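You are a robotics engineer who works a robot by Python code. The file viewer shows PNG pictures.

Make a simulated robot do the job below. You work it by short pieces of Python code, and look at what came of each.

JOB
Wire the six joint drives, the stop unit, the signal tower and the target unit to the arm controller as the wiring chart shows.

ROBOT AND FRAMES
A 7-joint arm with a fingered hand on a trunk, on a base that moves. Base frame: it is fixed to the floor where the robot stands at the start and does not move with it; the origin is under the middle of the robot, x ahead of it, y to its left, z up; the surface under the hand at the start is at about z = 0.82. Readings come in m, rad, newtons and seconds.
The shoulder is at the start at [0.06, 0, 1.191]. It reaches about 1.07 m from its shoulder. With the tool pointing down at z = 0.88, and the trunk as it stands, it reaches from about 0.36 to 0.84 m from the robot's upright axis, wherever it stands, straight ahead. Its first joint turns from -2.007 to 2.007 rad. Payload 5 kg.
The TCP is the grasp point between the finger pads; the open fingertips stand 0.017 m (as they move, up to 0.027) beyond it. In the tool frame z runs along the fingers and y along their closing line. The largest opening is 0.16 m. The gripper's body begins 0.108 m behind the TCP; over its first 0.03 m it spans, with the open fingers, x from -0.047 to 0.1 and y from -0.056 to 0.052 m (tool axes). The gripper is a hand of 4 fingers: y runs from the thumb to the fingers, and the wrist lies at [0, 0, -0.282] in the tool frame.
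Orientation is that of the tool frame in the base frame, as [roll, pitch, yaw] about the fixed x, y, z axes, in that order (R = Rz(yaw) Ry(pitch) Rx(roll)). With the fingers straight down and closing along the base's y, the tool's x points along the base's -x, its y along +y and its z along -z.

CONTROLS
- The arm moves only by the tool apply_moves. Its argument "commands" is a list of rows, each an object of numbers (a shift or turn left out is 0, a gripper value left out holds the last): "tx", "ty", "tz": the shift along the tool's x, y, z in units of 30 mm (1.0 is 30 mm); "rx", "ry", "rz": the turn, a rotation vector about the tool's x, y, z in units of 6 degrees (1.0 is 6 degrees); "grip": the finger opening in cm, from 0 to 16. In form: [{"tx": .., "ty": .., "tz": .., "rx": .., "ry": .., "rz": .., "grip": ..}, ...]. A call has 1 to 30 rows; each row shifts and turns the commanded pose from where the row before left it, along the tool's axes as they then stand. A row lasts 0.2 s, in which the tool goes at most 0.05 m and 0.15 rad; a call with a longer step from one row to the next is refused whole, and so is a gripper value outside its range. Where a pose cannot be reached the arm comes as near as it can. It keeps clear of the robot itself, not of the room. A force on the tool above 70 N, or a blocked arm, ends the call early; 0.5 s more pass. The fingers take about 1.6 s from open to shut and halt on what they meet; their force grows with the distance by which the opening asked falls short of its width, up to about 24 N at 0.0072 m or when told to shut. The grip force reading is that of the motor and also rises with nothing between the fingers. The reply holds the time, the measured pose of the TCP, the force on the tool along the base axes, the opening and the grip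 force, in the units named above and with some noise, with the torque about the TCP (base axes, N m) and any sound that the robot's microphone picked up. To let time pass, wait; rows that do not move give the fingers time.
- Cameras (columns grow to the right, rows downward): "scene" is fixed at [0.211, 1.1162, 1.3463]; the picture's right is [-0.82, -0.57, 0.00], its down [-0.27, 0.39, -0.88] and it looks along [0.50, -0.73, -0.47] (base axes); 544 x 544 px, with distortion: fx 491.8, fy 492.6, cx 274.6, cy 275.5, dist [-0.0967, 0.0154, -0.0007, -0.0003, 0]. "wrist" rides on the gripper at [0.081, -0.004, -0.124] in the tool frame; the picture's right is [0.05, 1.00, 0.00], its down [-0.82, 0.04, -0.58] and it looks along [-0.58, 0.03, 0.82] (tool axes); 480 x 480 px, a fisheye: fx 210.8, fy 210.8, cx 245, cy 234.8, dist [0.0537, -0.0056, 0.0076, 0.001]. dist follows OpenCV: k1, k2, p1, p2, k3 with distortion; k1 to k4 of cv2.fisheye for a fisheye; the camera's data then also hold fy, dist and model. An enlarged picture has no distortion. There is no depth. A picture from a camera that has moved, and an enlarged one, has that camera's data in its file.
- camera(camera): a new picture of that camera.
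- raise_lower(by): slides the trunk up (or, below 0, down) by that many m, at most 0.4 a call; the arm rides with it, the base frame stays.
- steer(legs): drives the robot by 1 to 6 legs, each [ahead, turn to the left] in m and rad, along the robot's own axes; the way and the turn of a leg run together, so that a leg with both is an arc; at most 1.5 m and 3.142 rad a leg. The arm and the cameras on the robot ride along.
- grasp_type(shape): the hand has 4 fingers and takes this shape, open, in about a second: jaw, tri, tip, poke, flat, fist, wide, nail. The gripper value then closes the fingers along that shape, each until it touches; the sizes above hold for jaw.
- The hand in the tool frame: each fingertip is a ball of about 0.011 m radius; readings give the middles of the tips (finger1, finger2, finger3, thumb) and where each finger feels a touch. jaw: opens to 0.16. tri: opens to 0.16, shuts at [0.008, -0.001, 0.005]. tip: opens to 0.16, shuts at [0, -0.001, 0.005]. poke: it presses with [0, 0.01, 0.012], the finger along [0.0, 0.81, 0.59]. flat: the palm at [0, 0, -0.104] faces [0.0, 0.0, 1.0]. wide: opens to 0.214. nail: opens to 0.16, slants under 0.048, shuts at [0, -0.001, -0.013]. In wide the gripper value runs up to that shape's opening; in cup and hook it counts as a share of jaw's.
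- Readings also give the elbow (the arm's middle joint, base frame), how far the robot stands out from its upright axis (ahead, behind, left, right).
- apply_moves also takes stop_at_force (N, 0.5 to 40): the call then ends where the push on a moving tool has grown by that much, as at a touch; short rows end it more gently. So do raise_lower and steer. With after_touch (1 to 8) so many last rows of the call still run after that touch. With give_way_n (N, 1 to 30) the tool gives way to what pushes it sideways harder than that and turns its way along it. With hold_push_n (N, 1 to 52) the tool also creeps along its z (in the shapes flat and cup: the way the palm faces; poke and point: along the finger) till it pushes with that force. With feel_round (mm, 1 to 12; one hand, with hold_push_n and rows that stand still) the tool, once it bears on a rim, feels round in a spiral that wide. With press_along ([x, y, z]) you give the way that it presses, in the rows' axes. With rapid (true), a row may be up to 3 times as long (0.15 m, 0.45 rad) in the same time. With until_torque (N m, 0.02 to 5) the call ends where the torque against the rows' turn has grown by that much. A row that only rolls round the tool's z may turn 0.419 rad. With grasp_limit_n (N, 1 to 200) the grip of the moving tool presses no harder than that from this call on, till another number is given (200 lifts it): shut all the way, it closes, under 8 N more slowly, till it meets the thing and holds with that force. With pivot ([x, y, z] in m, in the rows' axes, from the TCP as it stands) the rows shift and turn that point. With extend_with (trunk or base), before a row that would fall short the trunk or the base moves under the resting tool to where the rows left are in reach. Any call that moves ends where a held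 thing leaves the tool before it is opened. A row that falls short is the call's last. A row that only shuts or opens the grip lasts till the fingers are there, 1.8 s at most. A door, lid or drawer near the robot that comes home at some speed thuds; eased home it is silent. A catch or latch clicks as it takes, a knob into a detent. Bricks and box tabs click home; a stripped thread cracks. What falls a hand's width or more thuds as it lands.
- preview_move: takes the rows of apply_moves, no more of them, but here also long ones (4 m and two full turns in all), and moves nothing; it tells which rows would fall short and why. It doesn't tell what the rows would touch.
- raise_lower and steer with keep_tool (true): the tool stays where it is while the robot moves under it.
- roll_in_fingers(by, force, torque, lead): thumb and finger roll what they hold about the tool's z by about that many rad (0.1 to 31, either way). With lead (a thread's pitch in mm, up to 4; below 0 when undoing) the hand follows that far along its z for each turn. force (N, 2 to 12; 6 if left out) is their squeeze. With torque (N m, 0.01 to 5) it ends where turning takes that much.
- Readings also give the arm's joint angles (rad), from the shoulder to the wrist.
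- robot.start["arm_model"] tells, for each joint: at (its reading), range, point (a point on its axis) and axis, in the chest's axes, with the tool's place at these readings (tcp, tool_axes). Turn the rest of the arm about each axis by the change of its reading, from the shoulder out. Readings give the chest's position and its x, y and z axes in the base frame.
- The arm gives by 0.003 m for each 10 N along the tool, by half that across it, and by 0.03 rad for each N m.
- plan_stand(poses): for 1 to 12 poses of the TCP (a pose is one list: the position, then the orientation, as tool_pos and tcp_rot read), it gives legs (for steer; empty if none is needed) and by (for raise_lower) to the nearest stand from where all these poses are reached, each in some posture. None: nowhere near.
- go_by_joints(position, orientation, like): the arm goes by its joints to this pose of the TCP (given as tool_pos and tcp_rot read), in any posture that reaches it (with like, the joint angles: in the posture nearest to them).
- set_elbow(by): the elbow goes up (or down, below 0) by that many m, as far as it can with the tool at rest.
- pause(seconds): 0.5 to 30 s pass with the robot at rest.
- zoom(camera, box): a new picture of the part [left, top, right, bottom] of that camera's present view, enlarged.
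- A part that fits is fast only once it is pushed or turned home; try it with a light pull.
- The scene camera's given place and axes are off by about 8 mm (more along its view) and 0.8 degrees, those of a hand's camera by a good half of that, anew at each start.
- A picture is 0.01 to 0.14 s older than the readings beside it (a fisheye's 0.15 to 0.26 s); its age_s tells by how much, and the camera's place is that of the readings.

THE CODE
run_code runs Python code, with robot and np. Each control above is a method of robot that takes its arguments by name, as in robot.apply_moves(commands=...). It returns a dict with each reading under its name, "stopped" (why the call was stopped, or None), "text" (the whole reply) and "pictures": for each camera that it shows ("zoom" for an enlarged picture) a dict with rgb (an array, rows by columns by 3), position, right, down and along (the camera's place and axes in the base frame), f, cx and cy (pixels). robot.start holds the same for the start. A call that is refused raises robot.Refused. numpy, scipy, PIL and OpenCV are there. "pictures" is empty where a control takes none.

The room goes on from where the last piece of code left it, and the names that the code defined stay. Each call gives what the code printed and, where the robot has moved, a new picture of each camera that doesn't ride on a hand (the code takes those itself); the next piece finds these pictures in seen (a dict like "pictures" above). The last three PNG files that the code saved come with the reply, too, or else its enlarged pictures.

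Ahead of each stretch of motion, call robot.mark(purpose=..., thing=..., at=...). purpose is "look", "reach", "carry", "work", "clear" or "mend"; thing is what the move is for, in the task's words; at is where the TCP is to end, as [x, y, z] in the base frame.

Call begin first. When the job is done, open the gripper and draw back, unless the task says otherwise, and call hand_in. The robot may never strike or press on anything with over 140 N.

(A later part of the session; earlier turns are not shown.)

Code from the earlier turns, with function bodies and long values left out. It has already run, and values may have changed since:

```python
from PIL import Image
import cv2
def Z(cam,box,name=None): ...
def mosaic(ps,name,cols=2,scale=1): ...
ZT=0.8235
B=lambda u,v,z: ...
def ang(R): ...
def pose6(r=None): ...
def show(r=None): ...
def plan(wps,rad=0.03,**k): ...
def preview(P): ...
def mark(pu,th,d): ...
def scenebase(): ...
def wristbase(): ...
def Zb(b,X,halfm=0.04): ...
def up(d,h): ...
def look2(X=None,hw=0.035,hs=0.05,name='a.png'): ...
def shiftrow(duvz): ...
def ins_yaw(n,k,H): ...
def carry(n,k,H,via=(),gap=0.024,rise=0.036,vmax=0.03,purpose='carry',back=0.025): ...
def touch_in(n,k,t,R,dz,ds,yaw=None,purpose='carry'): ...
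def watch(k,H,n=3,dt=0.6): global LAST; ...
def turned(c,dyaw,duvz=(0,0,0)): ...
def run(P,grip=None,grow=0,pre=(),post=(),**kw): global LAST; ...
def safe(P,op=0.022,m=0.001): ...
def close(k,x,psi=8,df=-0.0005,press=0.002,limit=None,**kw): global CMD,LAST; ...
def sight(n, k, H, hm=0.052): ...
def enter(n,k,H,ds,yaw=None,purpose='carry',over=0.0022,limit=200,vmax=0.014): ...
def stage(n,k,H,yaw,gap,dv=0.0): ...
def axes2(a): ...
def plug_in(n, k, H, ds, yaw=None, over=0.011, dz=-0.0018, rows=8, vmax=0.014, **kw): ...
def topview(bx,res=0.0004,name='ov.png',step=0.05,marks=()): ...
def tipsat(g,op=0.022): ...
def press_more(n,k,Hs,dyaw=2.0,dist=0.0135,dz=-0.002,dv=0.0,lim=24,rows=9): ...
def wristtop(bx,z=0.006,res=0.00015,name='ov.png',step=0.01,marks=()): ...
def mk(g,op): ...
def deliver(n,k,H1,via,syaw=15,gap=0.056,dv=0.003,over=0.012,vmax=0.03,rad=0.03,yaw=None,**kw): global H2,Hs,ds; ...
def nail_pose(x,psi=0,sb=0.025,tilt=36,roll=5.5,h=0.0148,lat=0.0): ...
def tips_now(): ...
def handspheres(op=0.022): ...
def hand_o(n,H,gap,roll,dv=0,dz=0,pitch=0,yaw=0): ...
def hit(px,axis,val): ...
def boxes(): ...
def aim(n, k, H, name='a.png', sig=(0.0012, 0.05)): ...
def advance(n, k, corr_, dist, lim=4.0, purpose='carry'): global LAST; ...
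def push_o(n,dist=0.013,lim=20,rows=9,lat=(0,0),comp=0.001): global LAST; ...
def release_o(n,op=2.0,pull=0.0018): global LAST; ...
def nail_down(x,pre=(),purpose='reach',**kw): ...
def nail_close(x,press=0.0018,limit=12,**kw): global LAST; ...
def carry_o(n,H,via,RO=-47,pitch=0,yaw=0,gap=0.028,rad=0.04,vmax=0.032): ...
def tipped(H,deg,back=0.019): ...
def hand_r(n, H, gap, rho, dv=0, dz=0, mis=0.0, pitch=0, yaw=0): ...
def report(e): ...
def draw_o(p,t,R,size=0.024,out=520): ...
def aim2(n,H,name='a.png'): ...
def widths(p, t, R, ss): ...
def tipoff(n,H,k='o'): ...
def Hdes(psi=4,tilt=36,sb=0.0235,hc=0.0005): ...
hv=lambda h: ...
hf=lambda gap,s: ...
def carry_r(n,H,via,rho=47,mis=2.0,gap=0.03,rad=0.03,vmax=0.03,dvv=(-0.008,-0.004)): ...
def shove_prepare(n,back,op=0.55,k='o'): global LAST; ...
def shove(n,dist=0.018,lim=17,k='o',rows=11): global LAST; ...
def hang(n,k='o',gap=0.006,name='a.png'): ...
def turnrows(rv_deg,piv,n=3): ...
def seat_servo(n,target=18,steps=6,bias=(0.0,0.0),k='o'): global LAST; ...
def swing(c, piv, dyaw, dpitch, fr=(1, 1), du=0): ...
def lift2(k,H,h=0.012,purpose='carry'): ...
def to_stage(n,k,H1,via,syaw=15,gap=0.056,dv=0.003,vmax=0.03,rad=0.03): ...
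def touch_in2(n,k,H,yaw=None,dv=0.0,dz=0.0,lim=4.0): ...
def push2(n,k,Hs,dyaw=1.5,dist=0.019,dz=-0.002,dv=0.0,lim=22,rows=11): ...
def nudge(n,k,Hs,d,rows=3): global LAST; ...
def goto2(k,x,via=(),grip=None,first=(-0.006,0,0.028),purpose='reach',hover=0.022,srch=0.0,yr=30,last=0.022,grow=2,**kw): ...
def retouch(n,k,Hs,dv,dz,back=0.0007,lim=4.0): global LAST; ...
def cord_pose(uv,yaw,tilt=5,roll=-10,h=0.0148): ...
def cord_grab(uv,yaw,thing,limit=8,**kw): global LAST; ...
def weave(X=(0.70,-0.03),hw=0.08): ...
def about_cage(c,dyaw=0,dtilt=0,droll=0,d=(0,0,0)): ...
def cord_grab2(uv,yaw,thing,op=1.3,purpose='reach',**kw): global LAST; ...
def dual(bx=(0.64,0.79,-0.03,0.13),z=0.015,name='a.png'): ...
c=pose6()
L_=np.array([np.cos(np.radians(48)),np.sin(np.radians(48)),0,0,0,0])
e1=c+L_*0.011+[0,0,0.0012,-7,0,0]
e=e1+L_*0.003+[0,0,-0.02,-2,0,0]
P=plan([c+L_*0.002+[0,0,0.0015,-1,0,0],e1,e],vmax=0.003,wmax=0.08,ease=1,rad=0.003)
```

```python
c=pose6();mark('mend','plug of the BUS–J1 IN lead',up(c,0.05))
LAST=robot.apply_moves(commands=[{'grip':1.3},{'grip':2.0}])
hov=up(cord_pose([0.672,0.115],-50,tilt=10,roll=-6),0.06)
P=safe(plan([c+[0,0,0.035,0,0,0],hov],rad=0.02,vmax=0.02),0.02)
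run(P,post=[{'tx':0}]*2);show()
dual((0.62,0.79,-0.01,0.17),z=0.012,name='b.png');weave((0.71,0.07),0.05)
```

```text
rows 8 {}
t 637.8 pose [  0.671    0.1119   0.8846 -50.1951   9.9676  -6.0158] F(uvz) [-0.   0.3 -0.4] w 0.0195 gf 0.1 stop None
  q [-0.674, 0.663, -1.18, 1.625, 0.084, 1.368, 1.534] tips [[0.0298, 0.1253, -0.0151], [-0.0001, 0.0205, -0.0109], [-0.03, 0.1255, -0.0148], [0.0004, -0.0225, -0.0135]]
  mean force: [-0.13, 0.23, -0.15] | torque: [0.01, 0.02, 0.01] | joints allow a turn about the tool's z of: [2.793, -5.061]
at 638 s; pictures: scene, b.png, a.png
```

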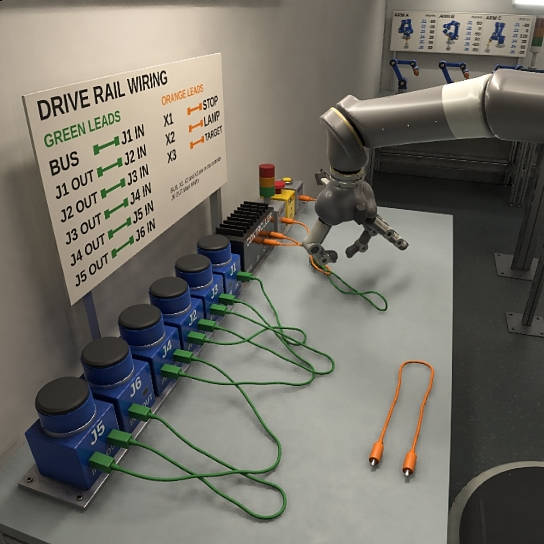

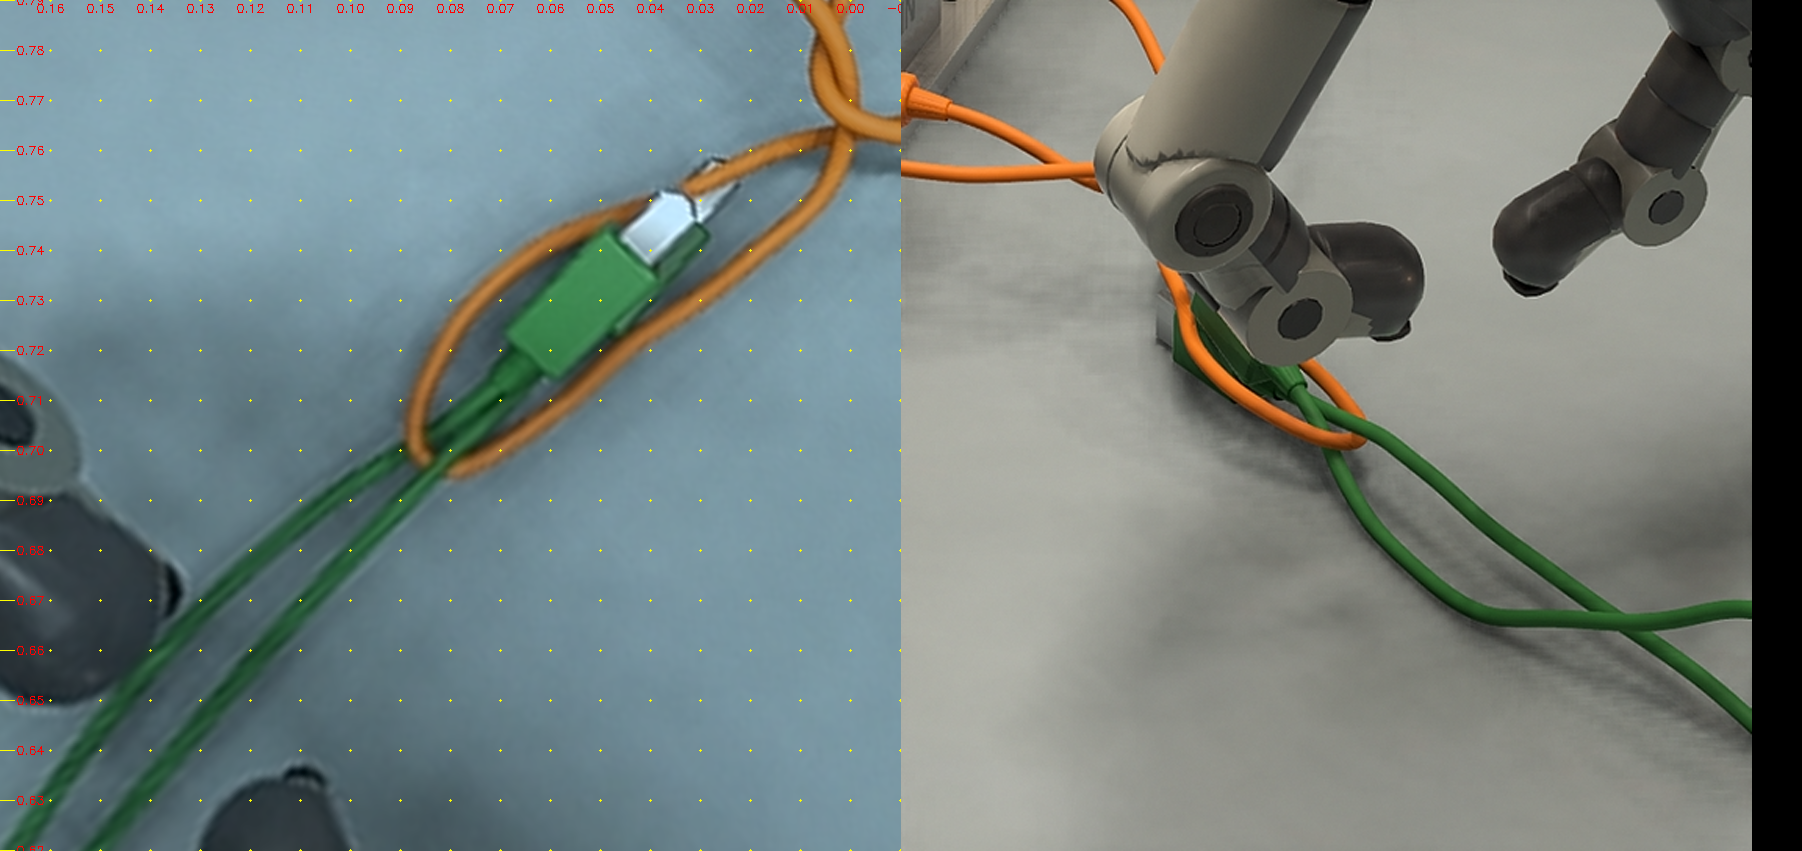

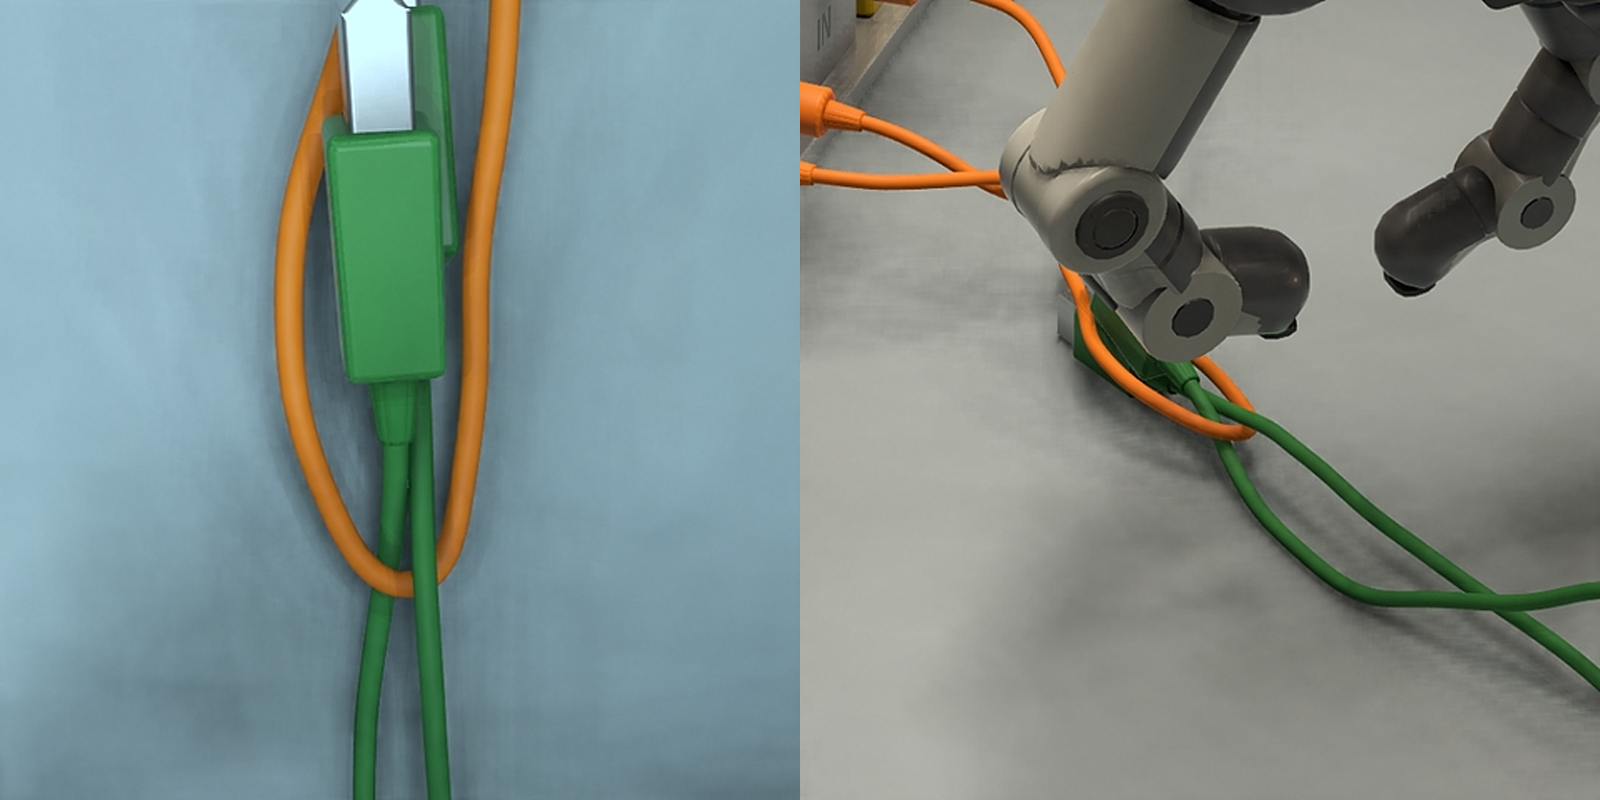

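```python
ps=Zb(scenebase(),B(0.62,0.17,ZT+0.01),0.07);pw=Zb(wristbase(),B(0.61,0.18,ZT+0.01),0.09)
mosaic([cv2.resize(pw['rgb'],(800,800),interpolation=cv2.INTER_CUBIC),cv2.resize(ps['rgb'],(800,800),interpolation=cv2.INTER_CUBIC)],'a.png')
wristtop((0.52,0.72,0.07,0.28),z=0.005,res=0.00025)
topview((0.50,0.74,0.0,0.30),res=0.0003,name='b.png',step=0.02)
```

```text
at 638 s; pictures: a.png, ov.png, b.png
```

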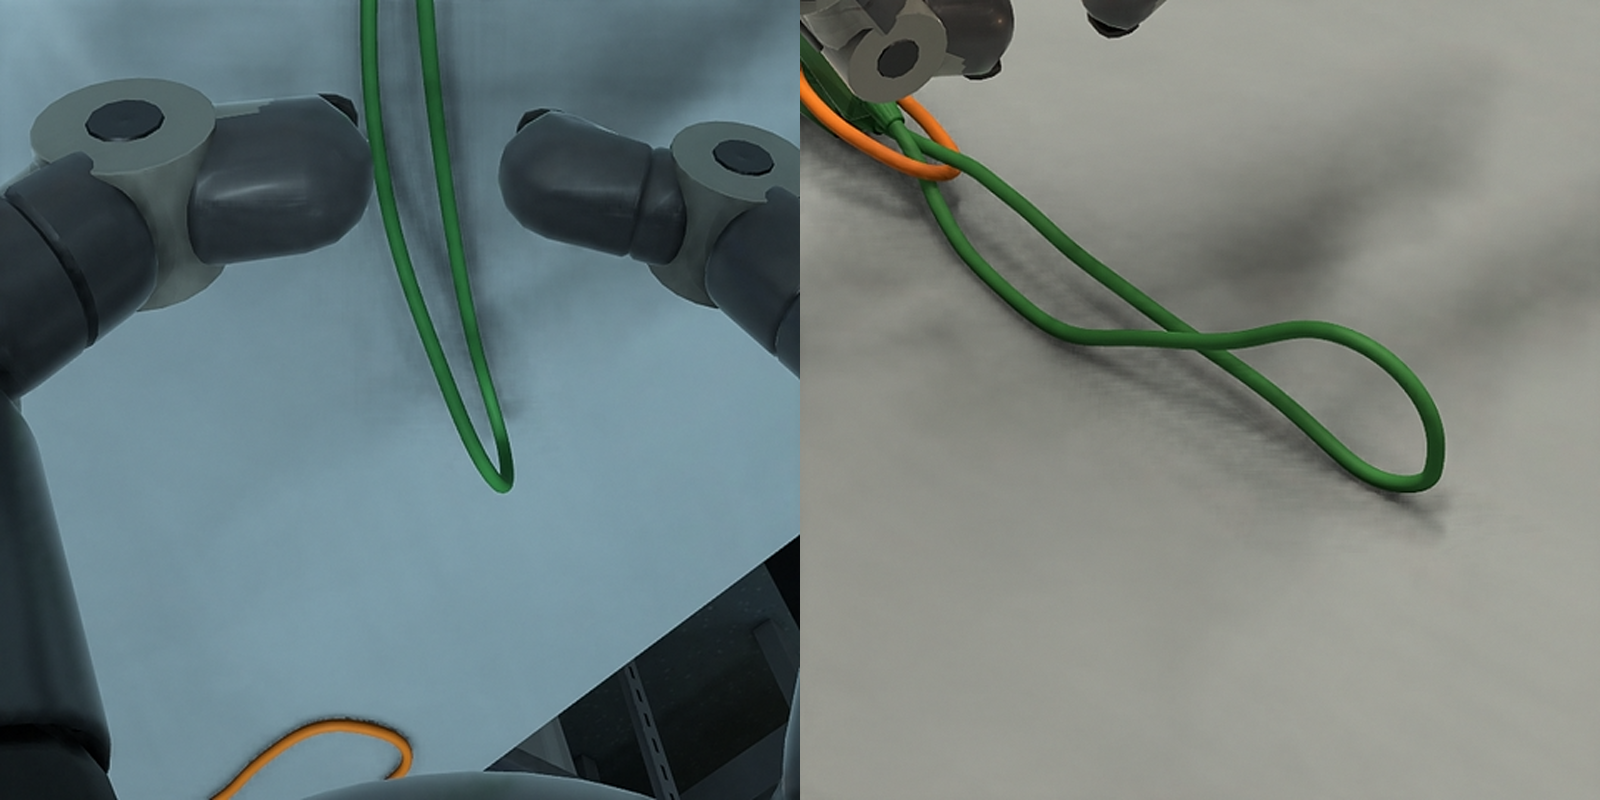

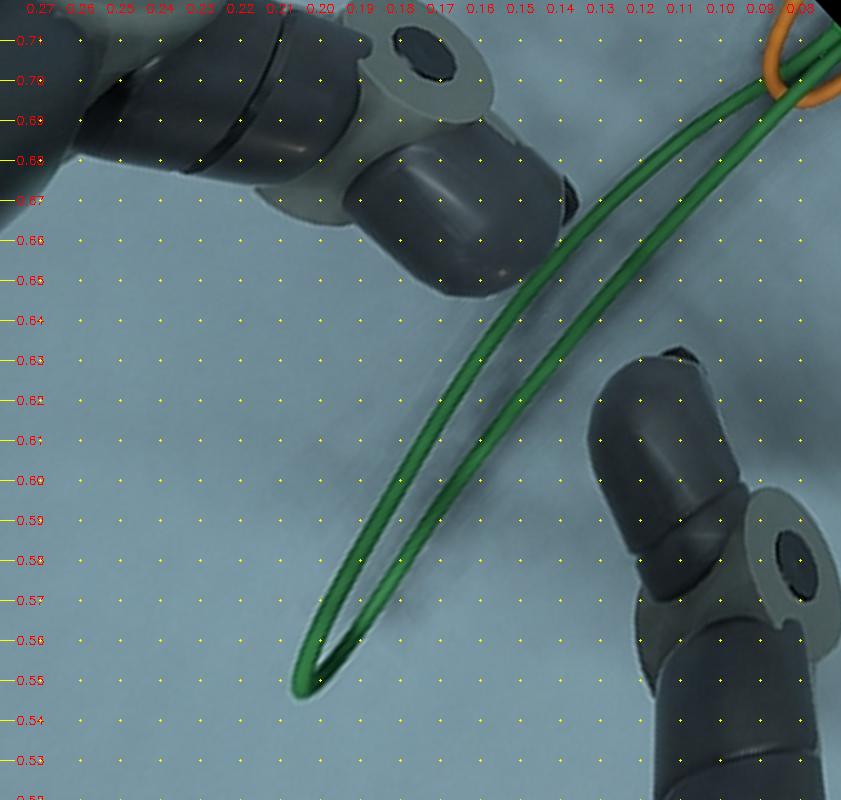

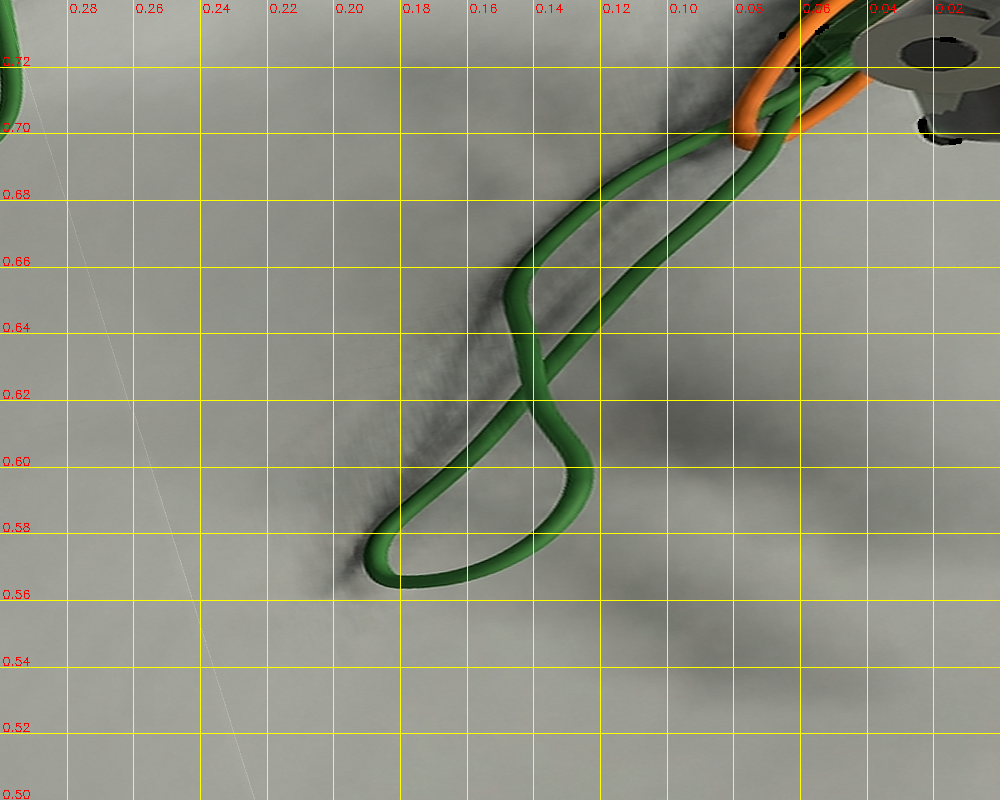

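```python
g=cord_pose([0.597,0.172],-32,tilt=10,roll=-6,h=0.0385)
P=safe(plan([up(g,0.035)+[0.01,-0.008,0,0,0,0],g],vmax=0.018,wmax=0.1,rad=0.015),0.018)
mark('mend','cord of the BUS–J1 IN lead',g);run(P,grip=1.8,post=[{'tx':0}]*2);show()
look2(X=B(0.597,0.172,ZT+0.033),hw=0.04,hs=0.05)
```

```text
rows 9 {}
t 640.0 pose [  0.5964   0.1656   0.8454 -32.1609  10.197   -5.9551] F(uvz) [0.1 0.7 0.4] w 0.0183 gf 0.2 stop None
  q [-0.976, 0.457, -1.241, 1.988, 0.065, 1.045, 1.478] tips [[0.0298, 0.1253, -0.0151], [-0.0001, 0.0202, -0.0125], [-0.03, 0.1255, -0.0148], [0.0003, -0.0222, -0.0142]]
  mean force: [0.02, 0.23, 0.05] | torque: [0.02, 0.01, -0.04] | joints allow a turn about the tool's z of: [3.142, -4.887]
at 640 s; pictures: scene, a.png
```

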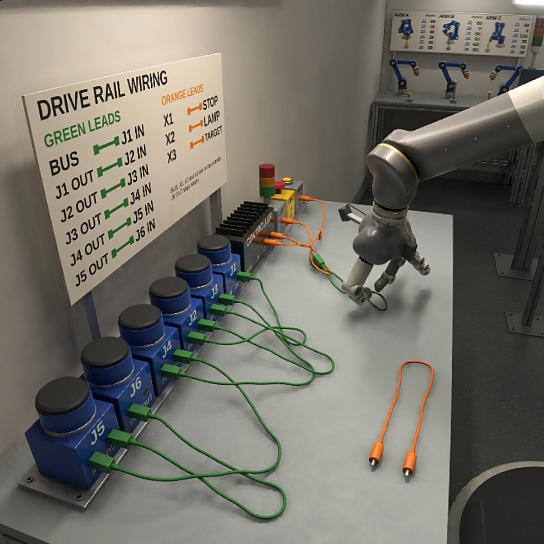

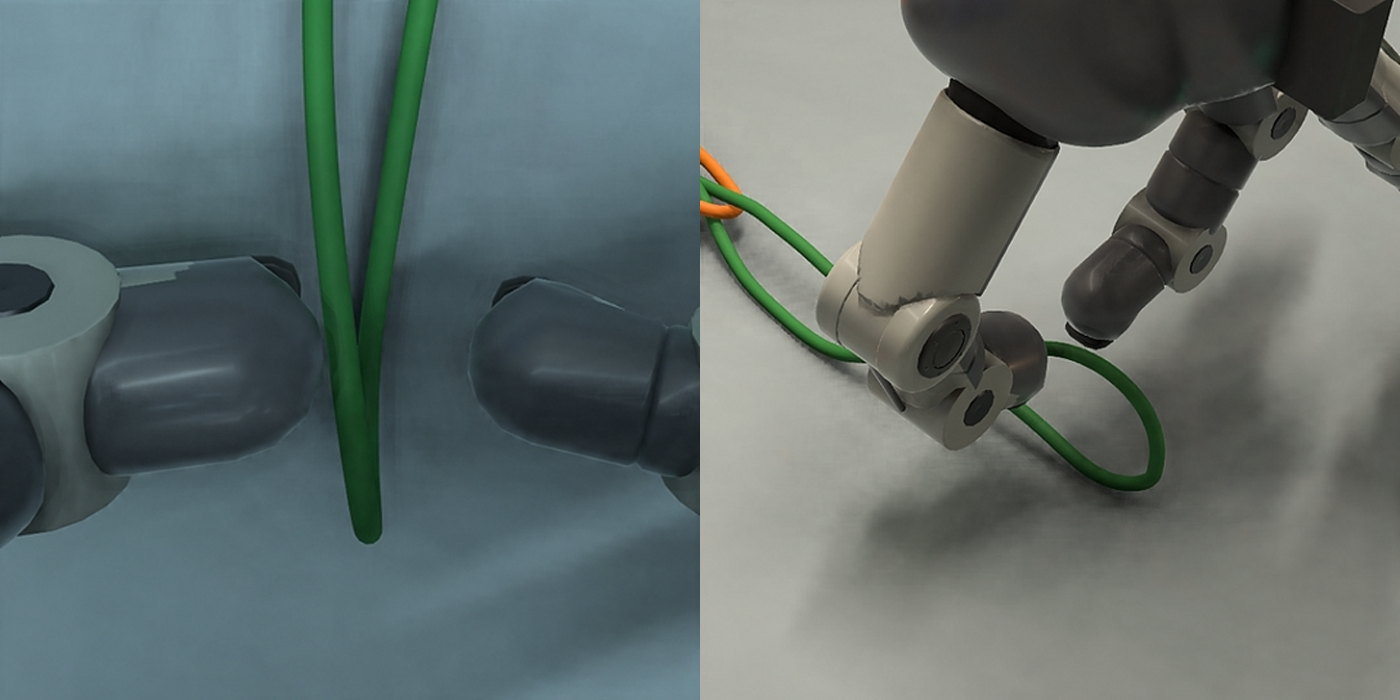

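```python
c=pose6();e=c+[-0.022,0.048,-0.008,-12,0,-2];mark('mend','cord of the BUS–J1 IN lead',e)
LAST=robot.apply_moves(commands=[shiftrow([0.002,0.003,-0.001]),{'grip':0}],grasp_limit_n=12);show()
P=safe(plan([e],vmax=0.006,ease=1),0.0)
run(P,post=[{'tx':0}]*2,stop_at_force=2.5);show()
weave((0.70,0.08),0.045)
```

```text
t 641.5 pose [  0.5988   0.1693   0.8445 -32.1609  10.197   -5.9551] F(uvz) [-0.6  0.2  0.4] w 0.0002 gf 12.2 stop None
  q [-0.972, 0.466, -1.234, 1.981, 0.072, 1.047, 1.48] tips [[0.0297, 0.1238, -0.0141], [-0.0003, 0.0087, -0.0103], [-0.0303, 0.1242, -0.0136], [0.0001, -0.0136, -0.0129]]
  torque: [-0.04, -0.01, 0.04] | joints allow a turn about the tool's z of: [3.142, -4.887]
rows 10 {'table': 0.0099}
t 644.7 pose [  0.5754   0.2145   0.837  -43.9718   9.7776  -7.9399] F(uvz) [ 1.6 -1.4 -0.3] w 0.0002 gf 12.0 stop None
  q [-1.14, 0.545, -1.318, 1.997, 0.066, 1.145, 1.721] tips [[0.0297, 0.094, 0.0043], [-0.0002, 0.0068, -0.0116], [-0.0301, 0.0943, 0.0056], [0.0, -0.0116, -0.0136]]
  mean force: [2.07, -1.12, 0.04] | torque: [-0.01, 0.0, -0.01] | joints allow a turn about the tool's z of: [2.967, -5.236]
at 645 s; pictures: scene, a.png
```

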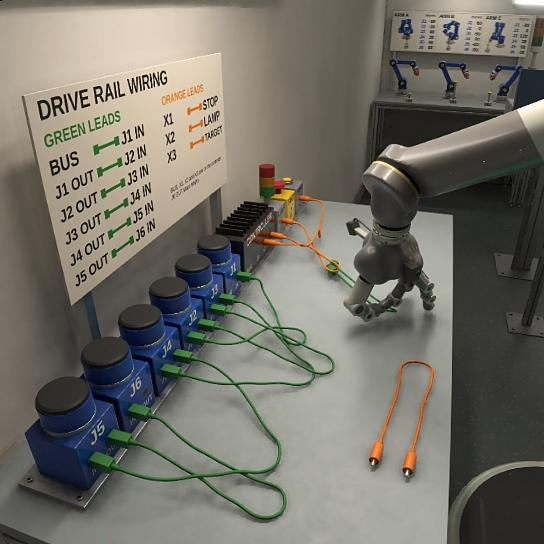

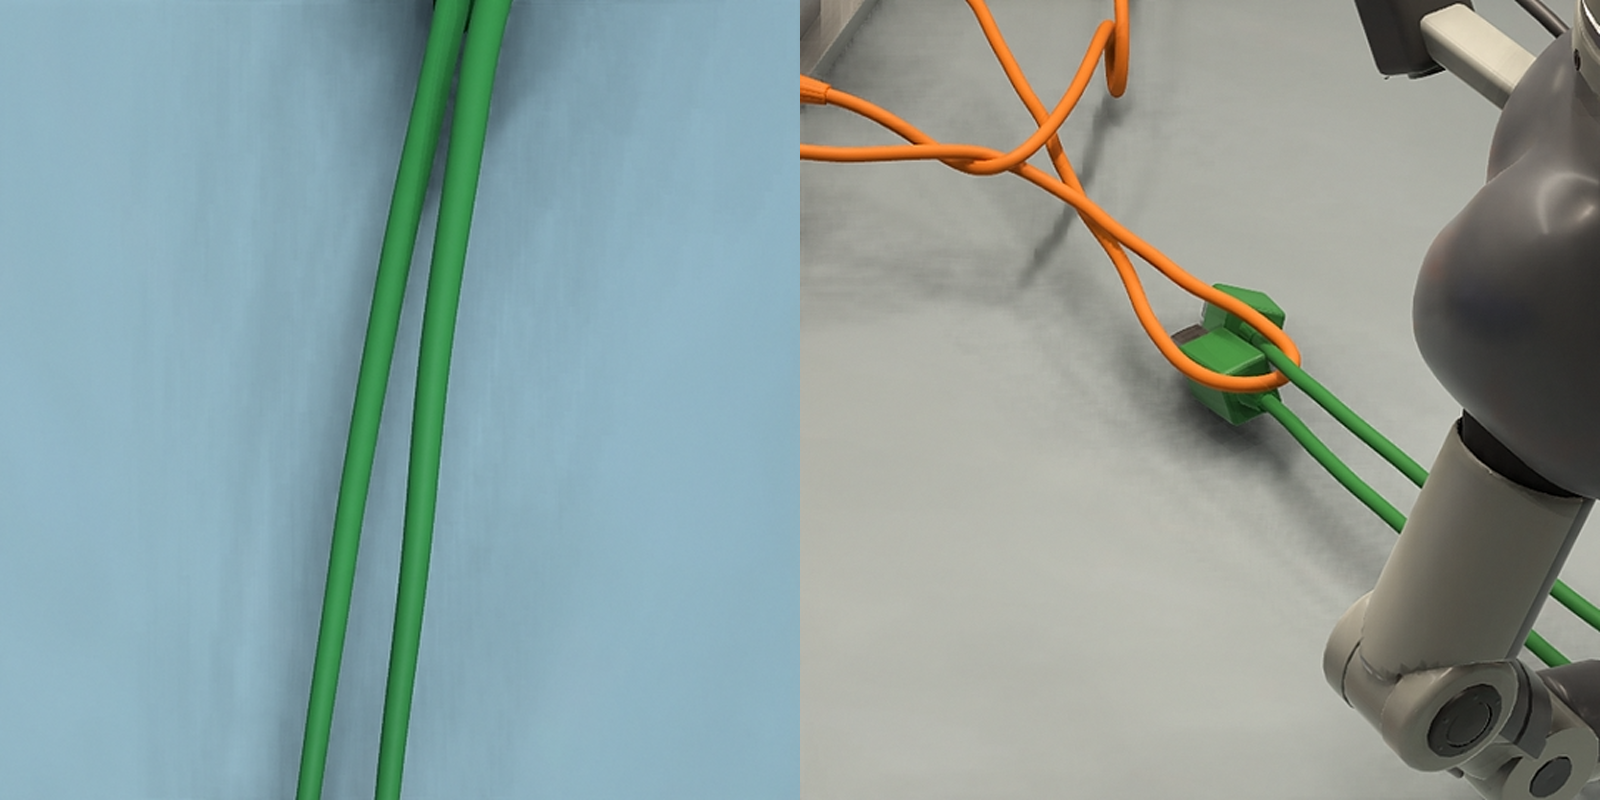

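```python
pw=Zb(wristbase(),B(0.68,0.075,ZT+0.02),0.06);pw2=Zb(wristbase(),B(0.70,0.045,ZT+0.03),0.04);ps=Z('scene',[290,220,380,310])
mosaic([cv2.resize(p['rgb'],(640,640),interpolation=cv2.INTER_CUBIC) for p in(pw,pw2,ps)],'a.png',cols=3)
Image.fromarray(wristbase()['rgb']).resize((900,900)).save('b.png')
```

```text
at 645 s; pictures: a.png, b.png
```

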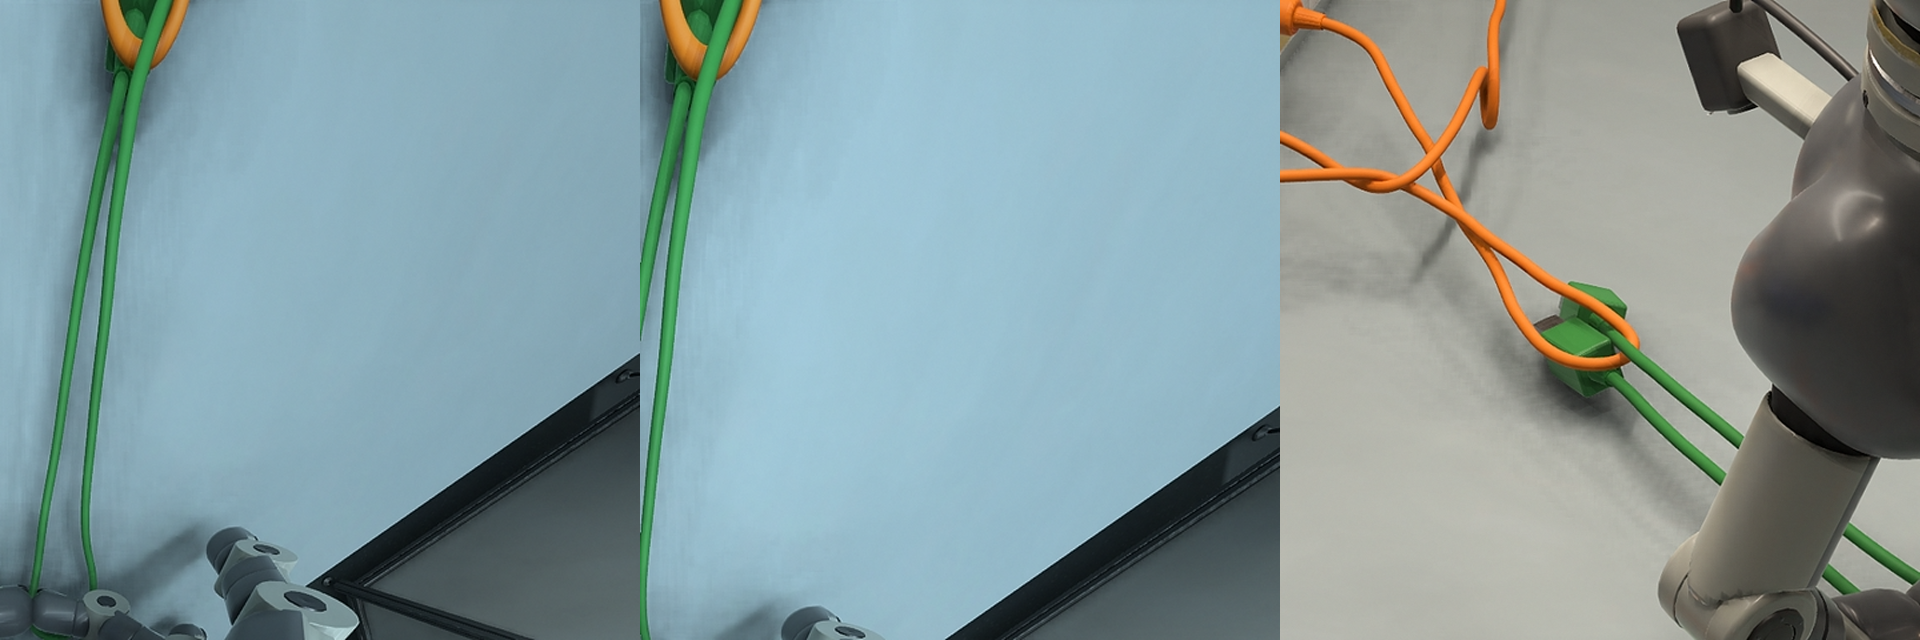

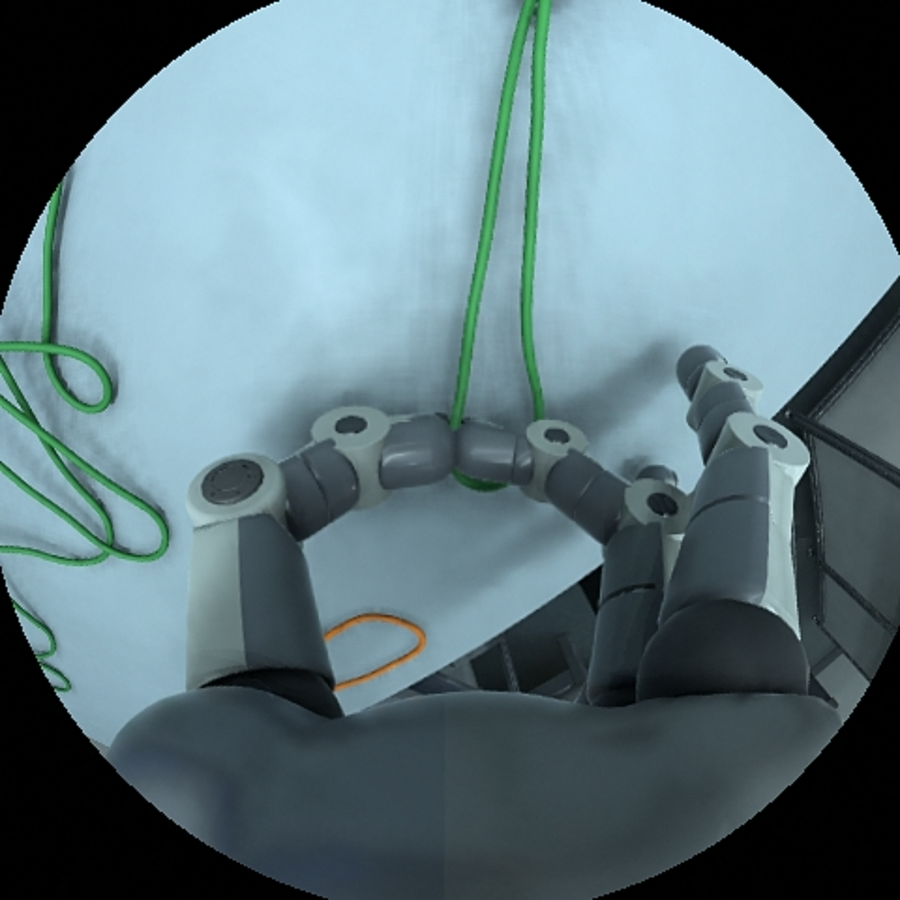

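```python
c=pose6();e=c+[-0.006,0.028,-0.006,-6,0,-3];mark('mend','cord of the BUS–J1 IN lead',e)
P=safe(plan([e],vmax=0.004,ease=1),0.0)
run(P,post=[{'tx':0}]*2,stop_at_force=2.5);show()
ps=Z('scene',[290,220,380,310]);pw=Zb(wristbase(),B(0.66,0.11,ZT+0.015),0.06)
mosaic([cv2.resize(p['rgb'],(760,760),interpolation=cv2.INTER_CUBIC) for p in(pw,ps)],'a.png',cols=2)
```

```text
rows 9 {'table': 0.0086}
t 647.1 pose [  0.5706   0.2412   0.8309 -49.759    9.9183 -10.8173] F(uvz) [ 0.9 -0.2  0.5] w 0.0002 gf 11.8 stop None
  q [-1.168, 0.628, -1.311, 1.955, 0.061, 1.243, 1.82] tips [[0.0297, 0.094, 0.0043], [-0.0002, 0.0068, -0.0116], [-0.0301, 0.0943, 0.0056], [0.0, -0.0116, -0.0136]]
  mean force: [0.3, -0.4, -0.27] | torque: [0.0, -0.03, 0.0] | joints allow a turn about the tool's z of: [2.793, -5.411]
at 647 s; pictures: scene, a.png
```

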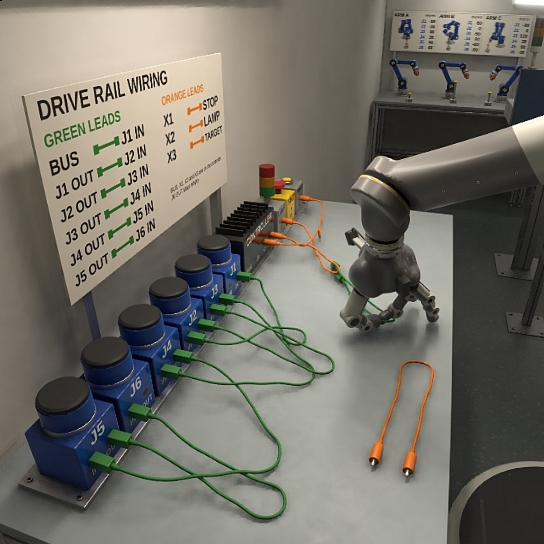

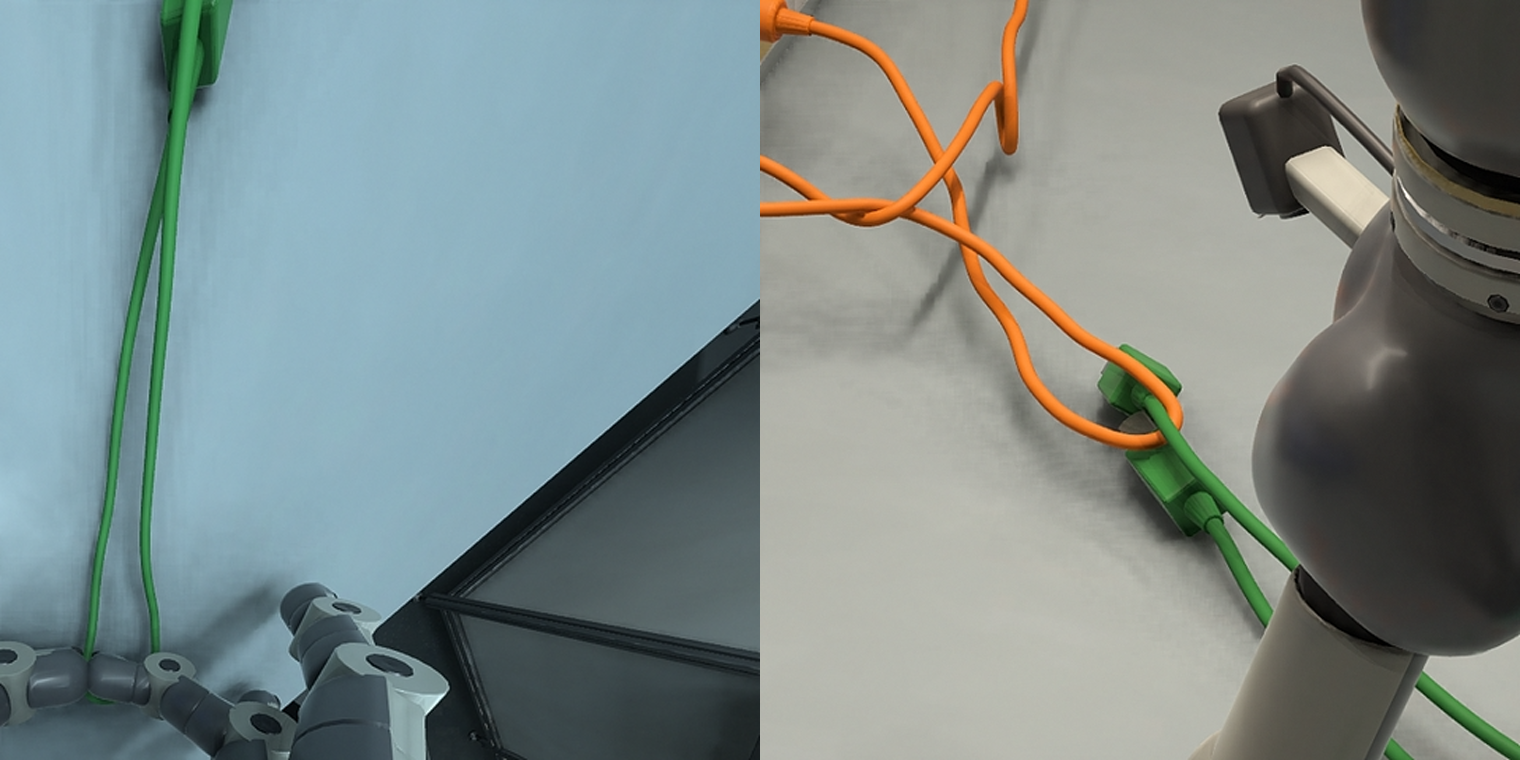

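```python
c=pose6();mark('mend','cord of the BUS–J1 IN lead',up(c,0.05))
LAST=robot.apply_moves(commands=[{'grip':1.6}])
hov=up(cord_pose([0.665,0.095],-50,tilt=10,roll=-6),0.065)
P=safe(plan([c+[0,0,0.04,0,0,0],hov],rad=0.025,vmax=0.03),0.016)
run(P,post=[{'tx':0}]*2);show()
dual((0.60,0.78,0.0,0.19),z=0.012,name='b.png');weave((0.685,0.085),0.05)
```

```text
rows 10 {'table': 0.0167}
t 651.0 pose [  0.6616   0.0904   0.8897 -50.301   10.1437  -6.1818] F(uvz) [ 0.9 -0.5 -0.4] w 0.0154 gf 0.1 stop None
  q [-0.653, 0.641, -1.182, 1.639, 0.065, 1.356, 1.513] tips [[0.0303, 0.1254, -0.0154], [-0.0002, 0.018, -0.0125], [-0.0295, 0.1232, -0.0131], [-0.0004, -0.0193, -0.0131]]
  mean force: [-0.09, 0.27, 0.0] | torque: [0.0, -0.01, 0.0] | joints allow a turn about the tool's z of: [2.793, -5.061]
at 651 s; pictures: scene, b.png, a.png
```

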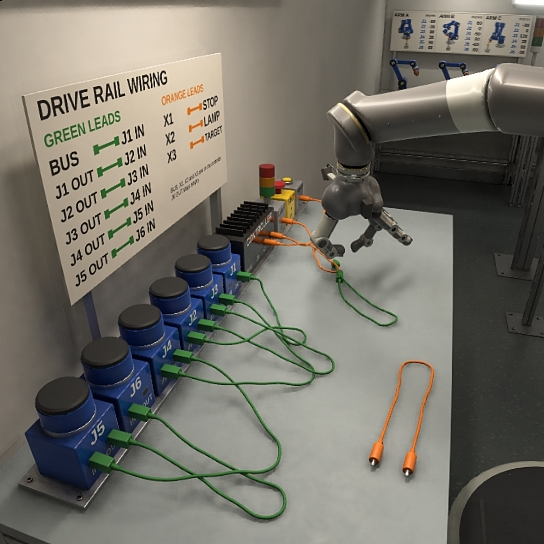

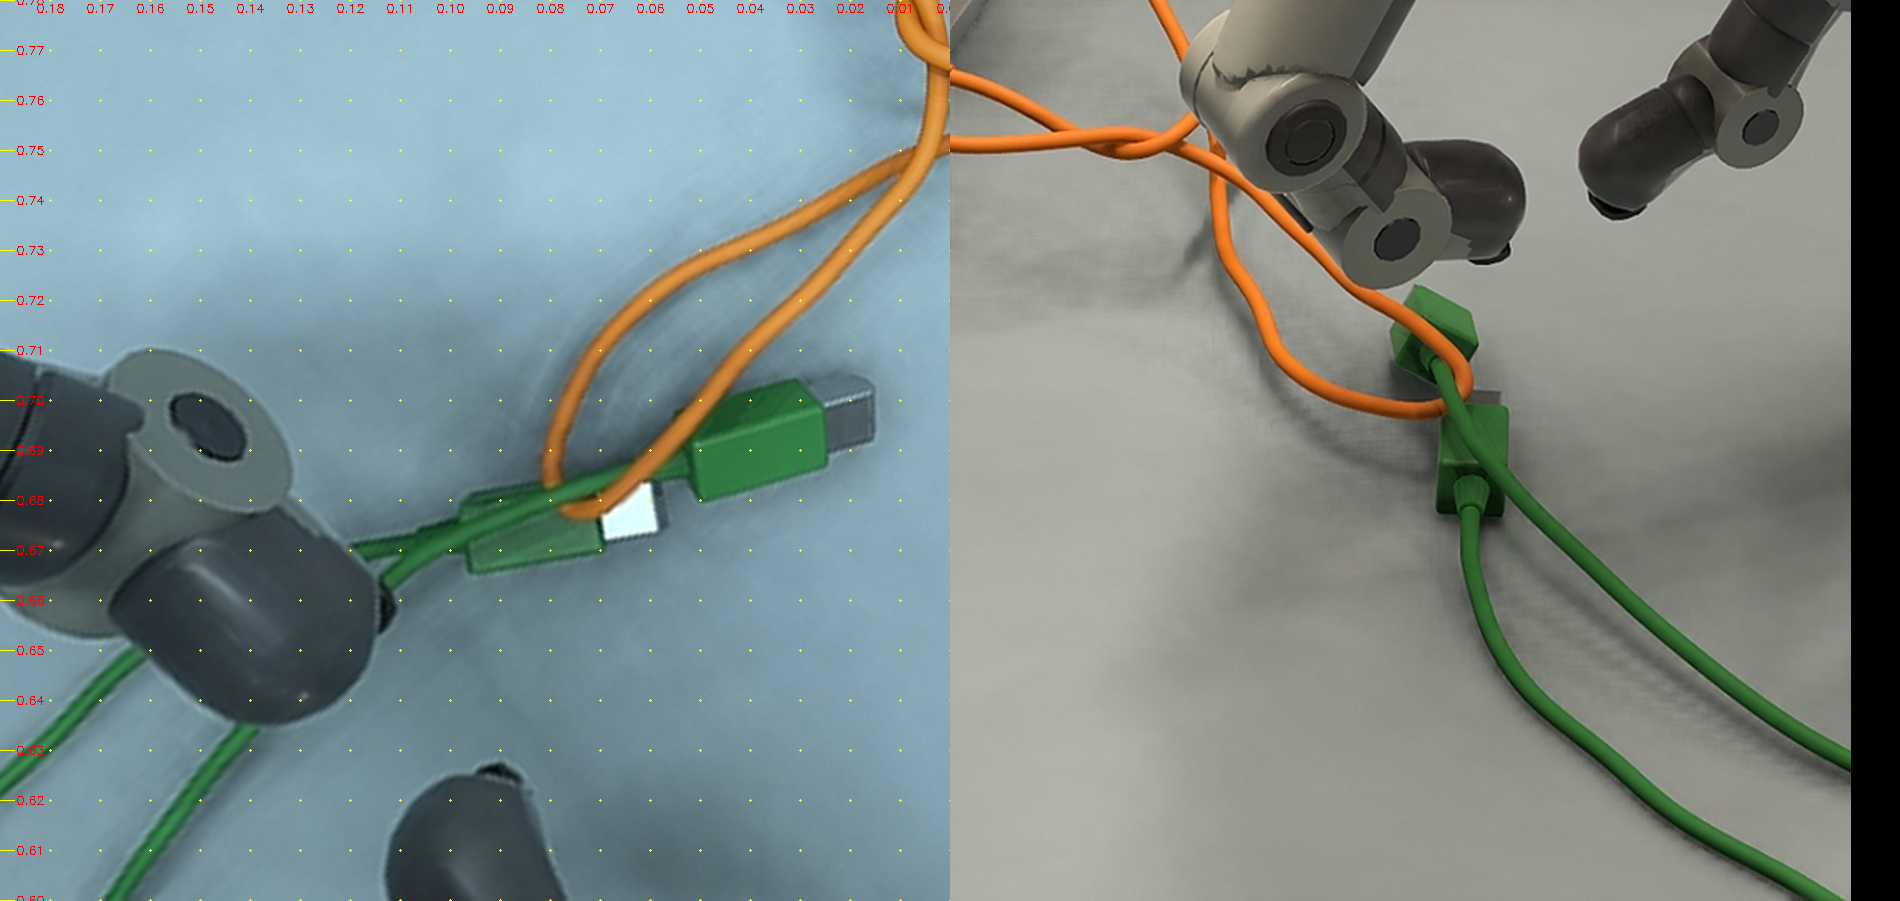

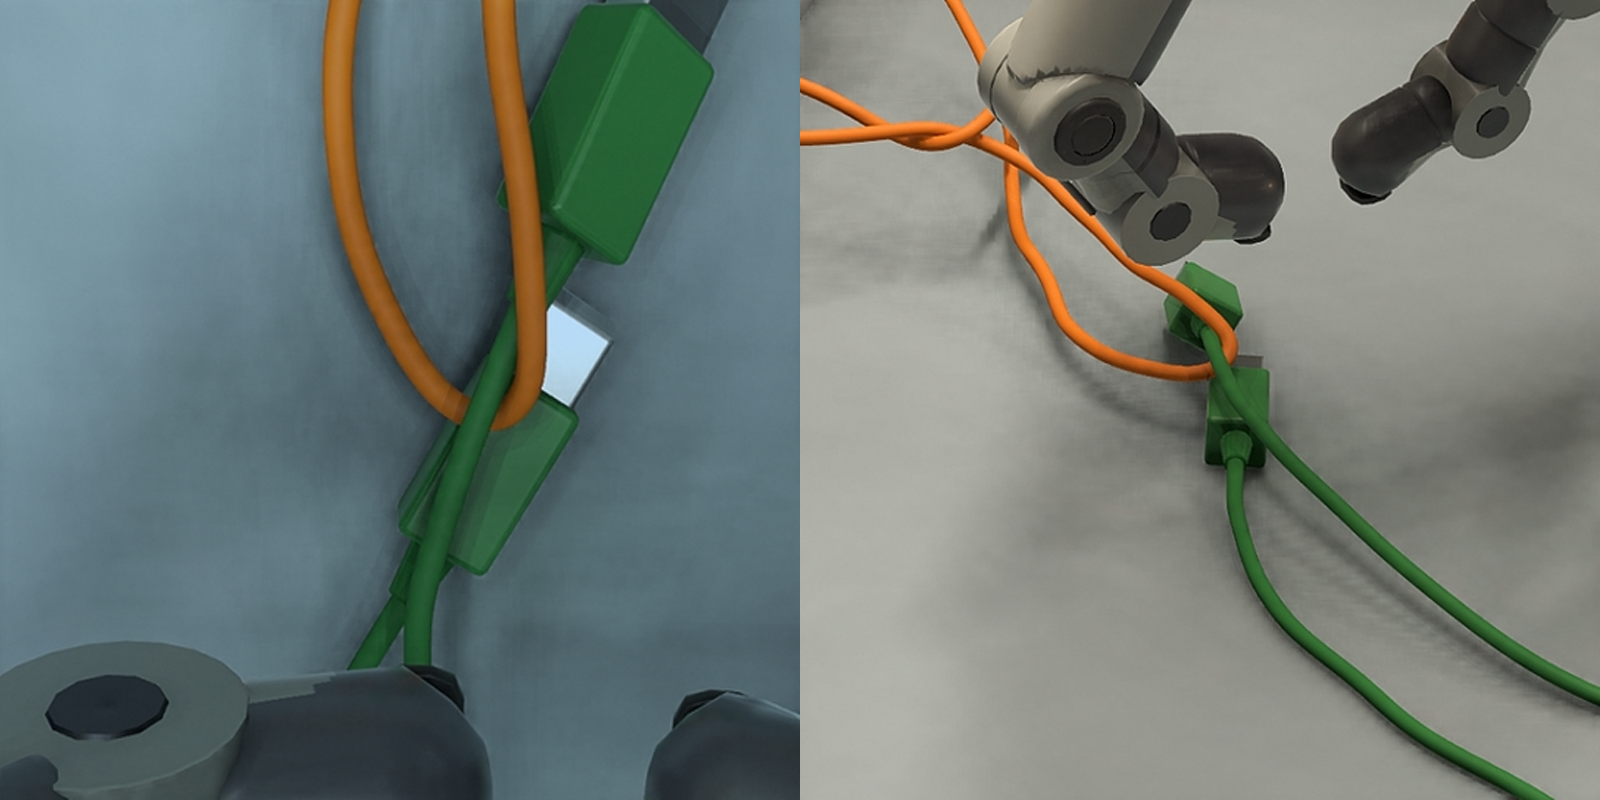

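```python
show()
dual(bx=(0.62,0.79,-0.03,0.16),z=0.012,name='a.png')
topview((0.42,0.88,-0.35,0.40),res=0.0006,name='ov.png')
r=robot.camera(camera='scene');Image.fromarray(r['pictures']['scene']['rgb']).resize((1088,1088)).save('c.png')
```

```text
t 651.0 pose [  0.6616   0.0904   0.8897 -50.301   10.1437  -6.1818] F(uvz) [ 0.9 -0.5 -0.4] w 0.0154 gf 0.1 stop None
  q [-0.653, 0.641, -1.182, 1.639, 0.065, 1.356, 1.513] tips [[0.0303, 0.1254, -0.0154], [-0.0002, 0.018, -0.0125], [-0.0295, 0.1232, -0.0131], [-0.0004, -0.0193, -0.0131]]
  mean force: [-0.09, 0.27, 0.0] | torque: [0.0, -0.01, 0.0] | joints allow a turn about the tool's z of: [2.793, -5.061]
at 651 s; pictures: a.png, ov.png, c.png
```

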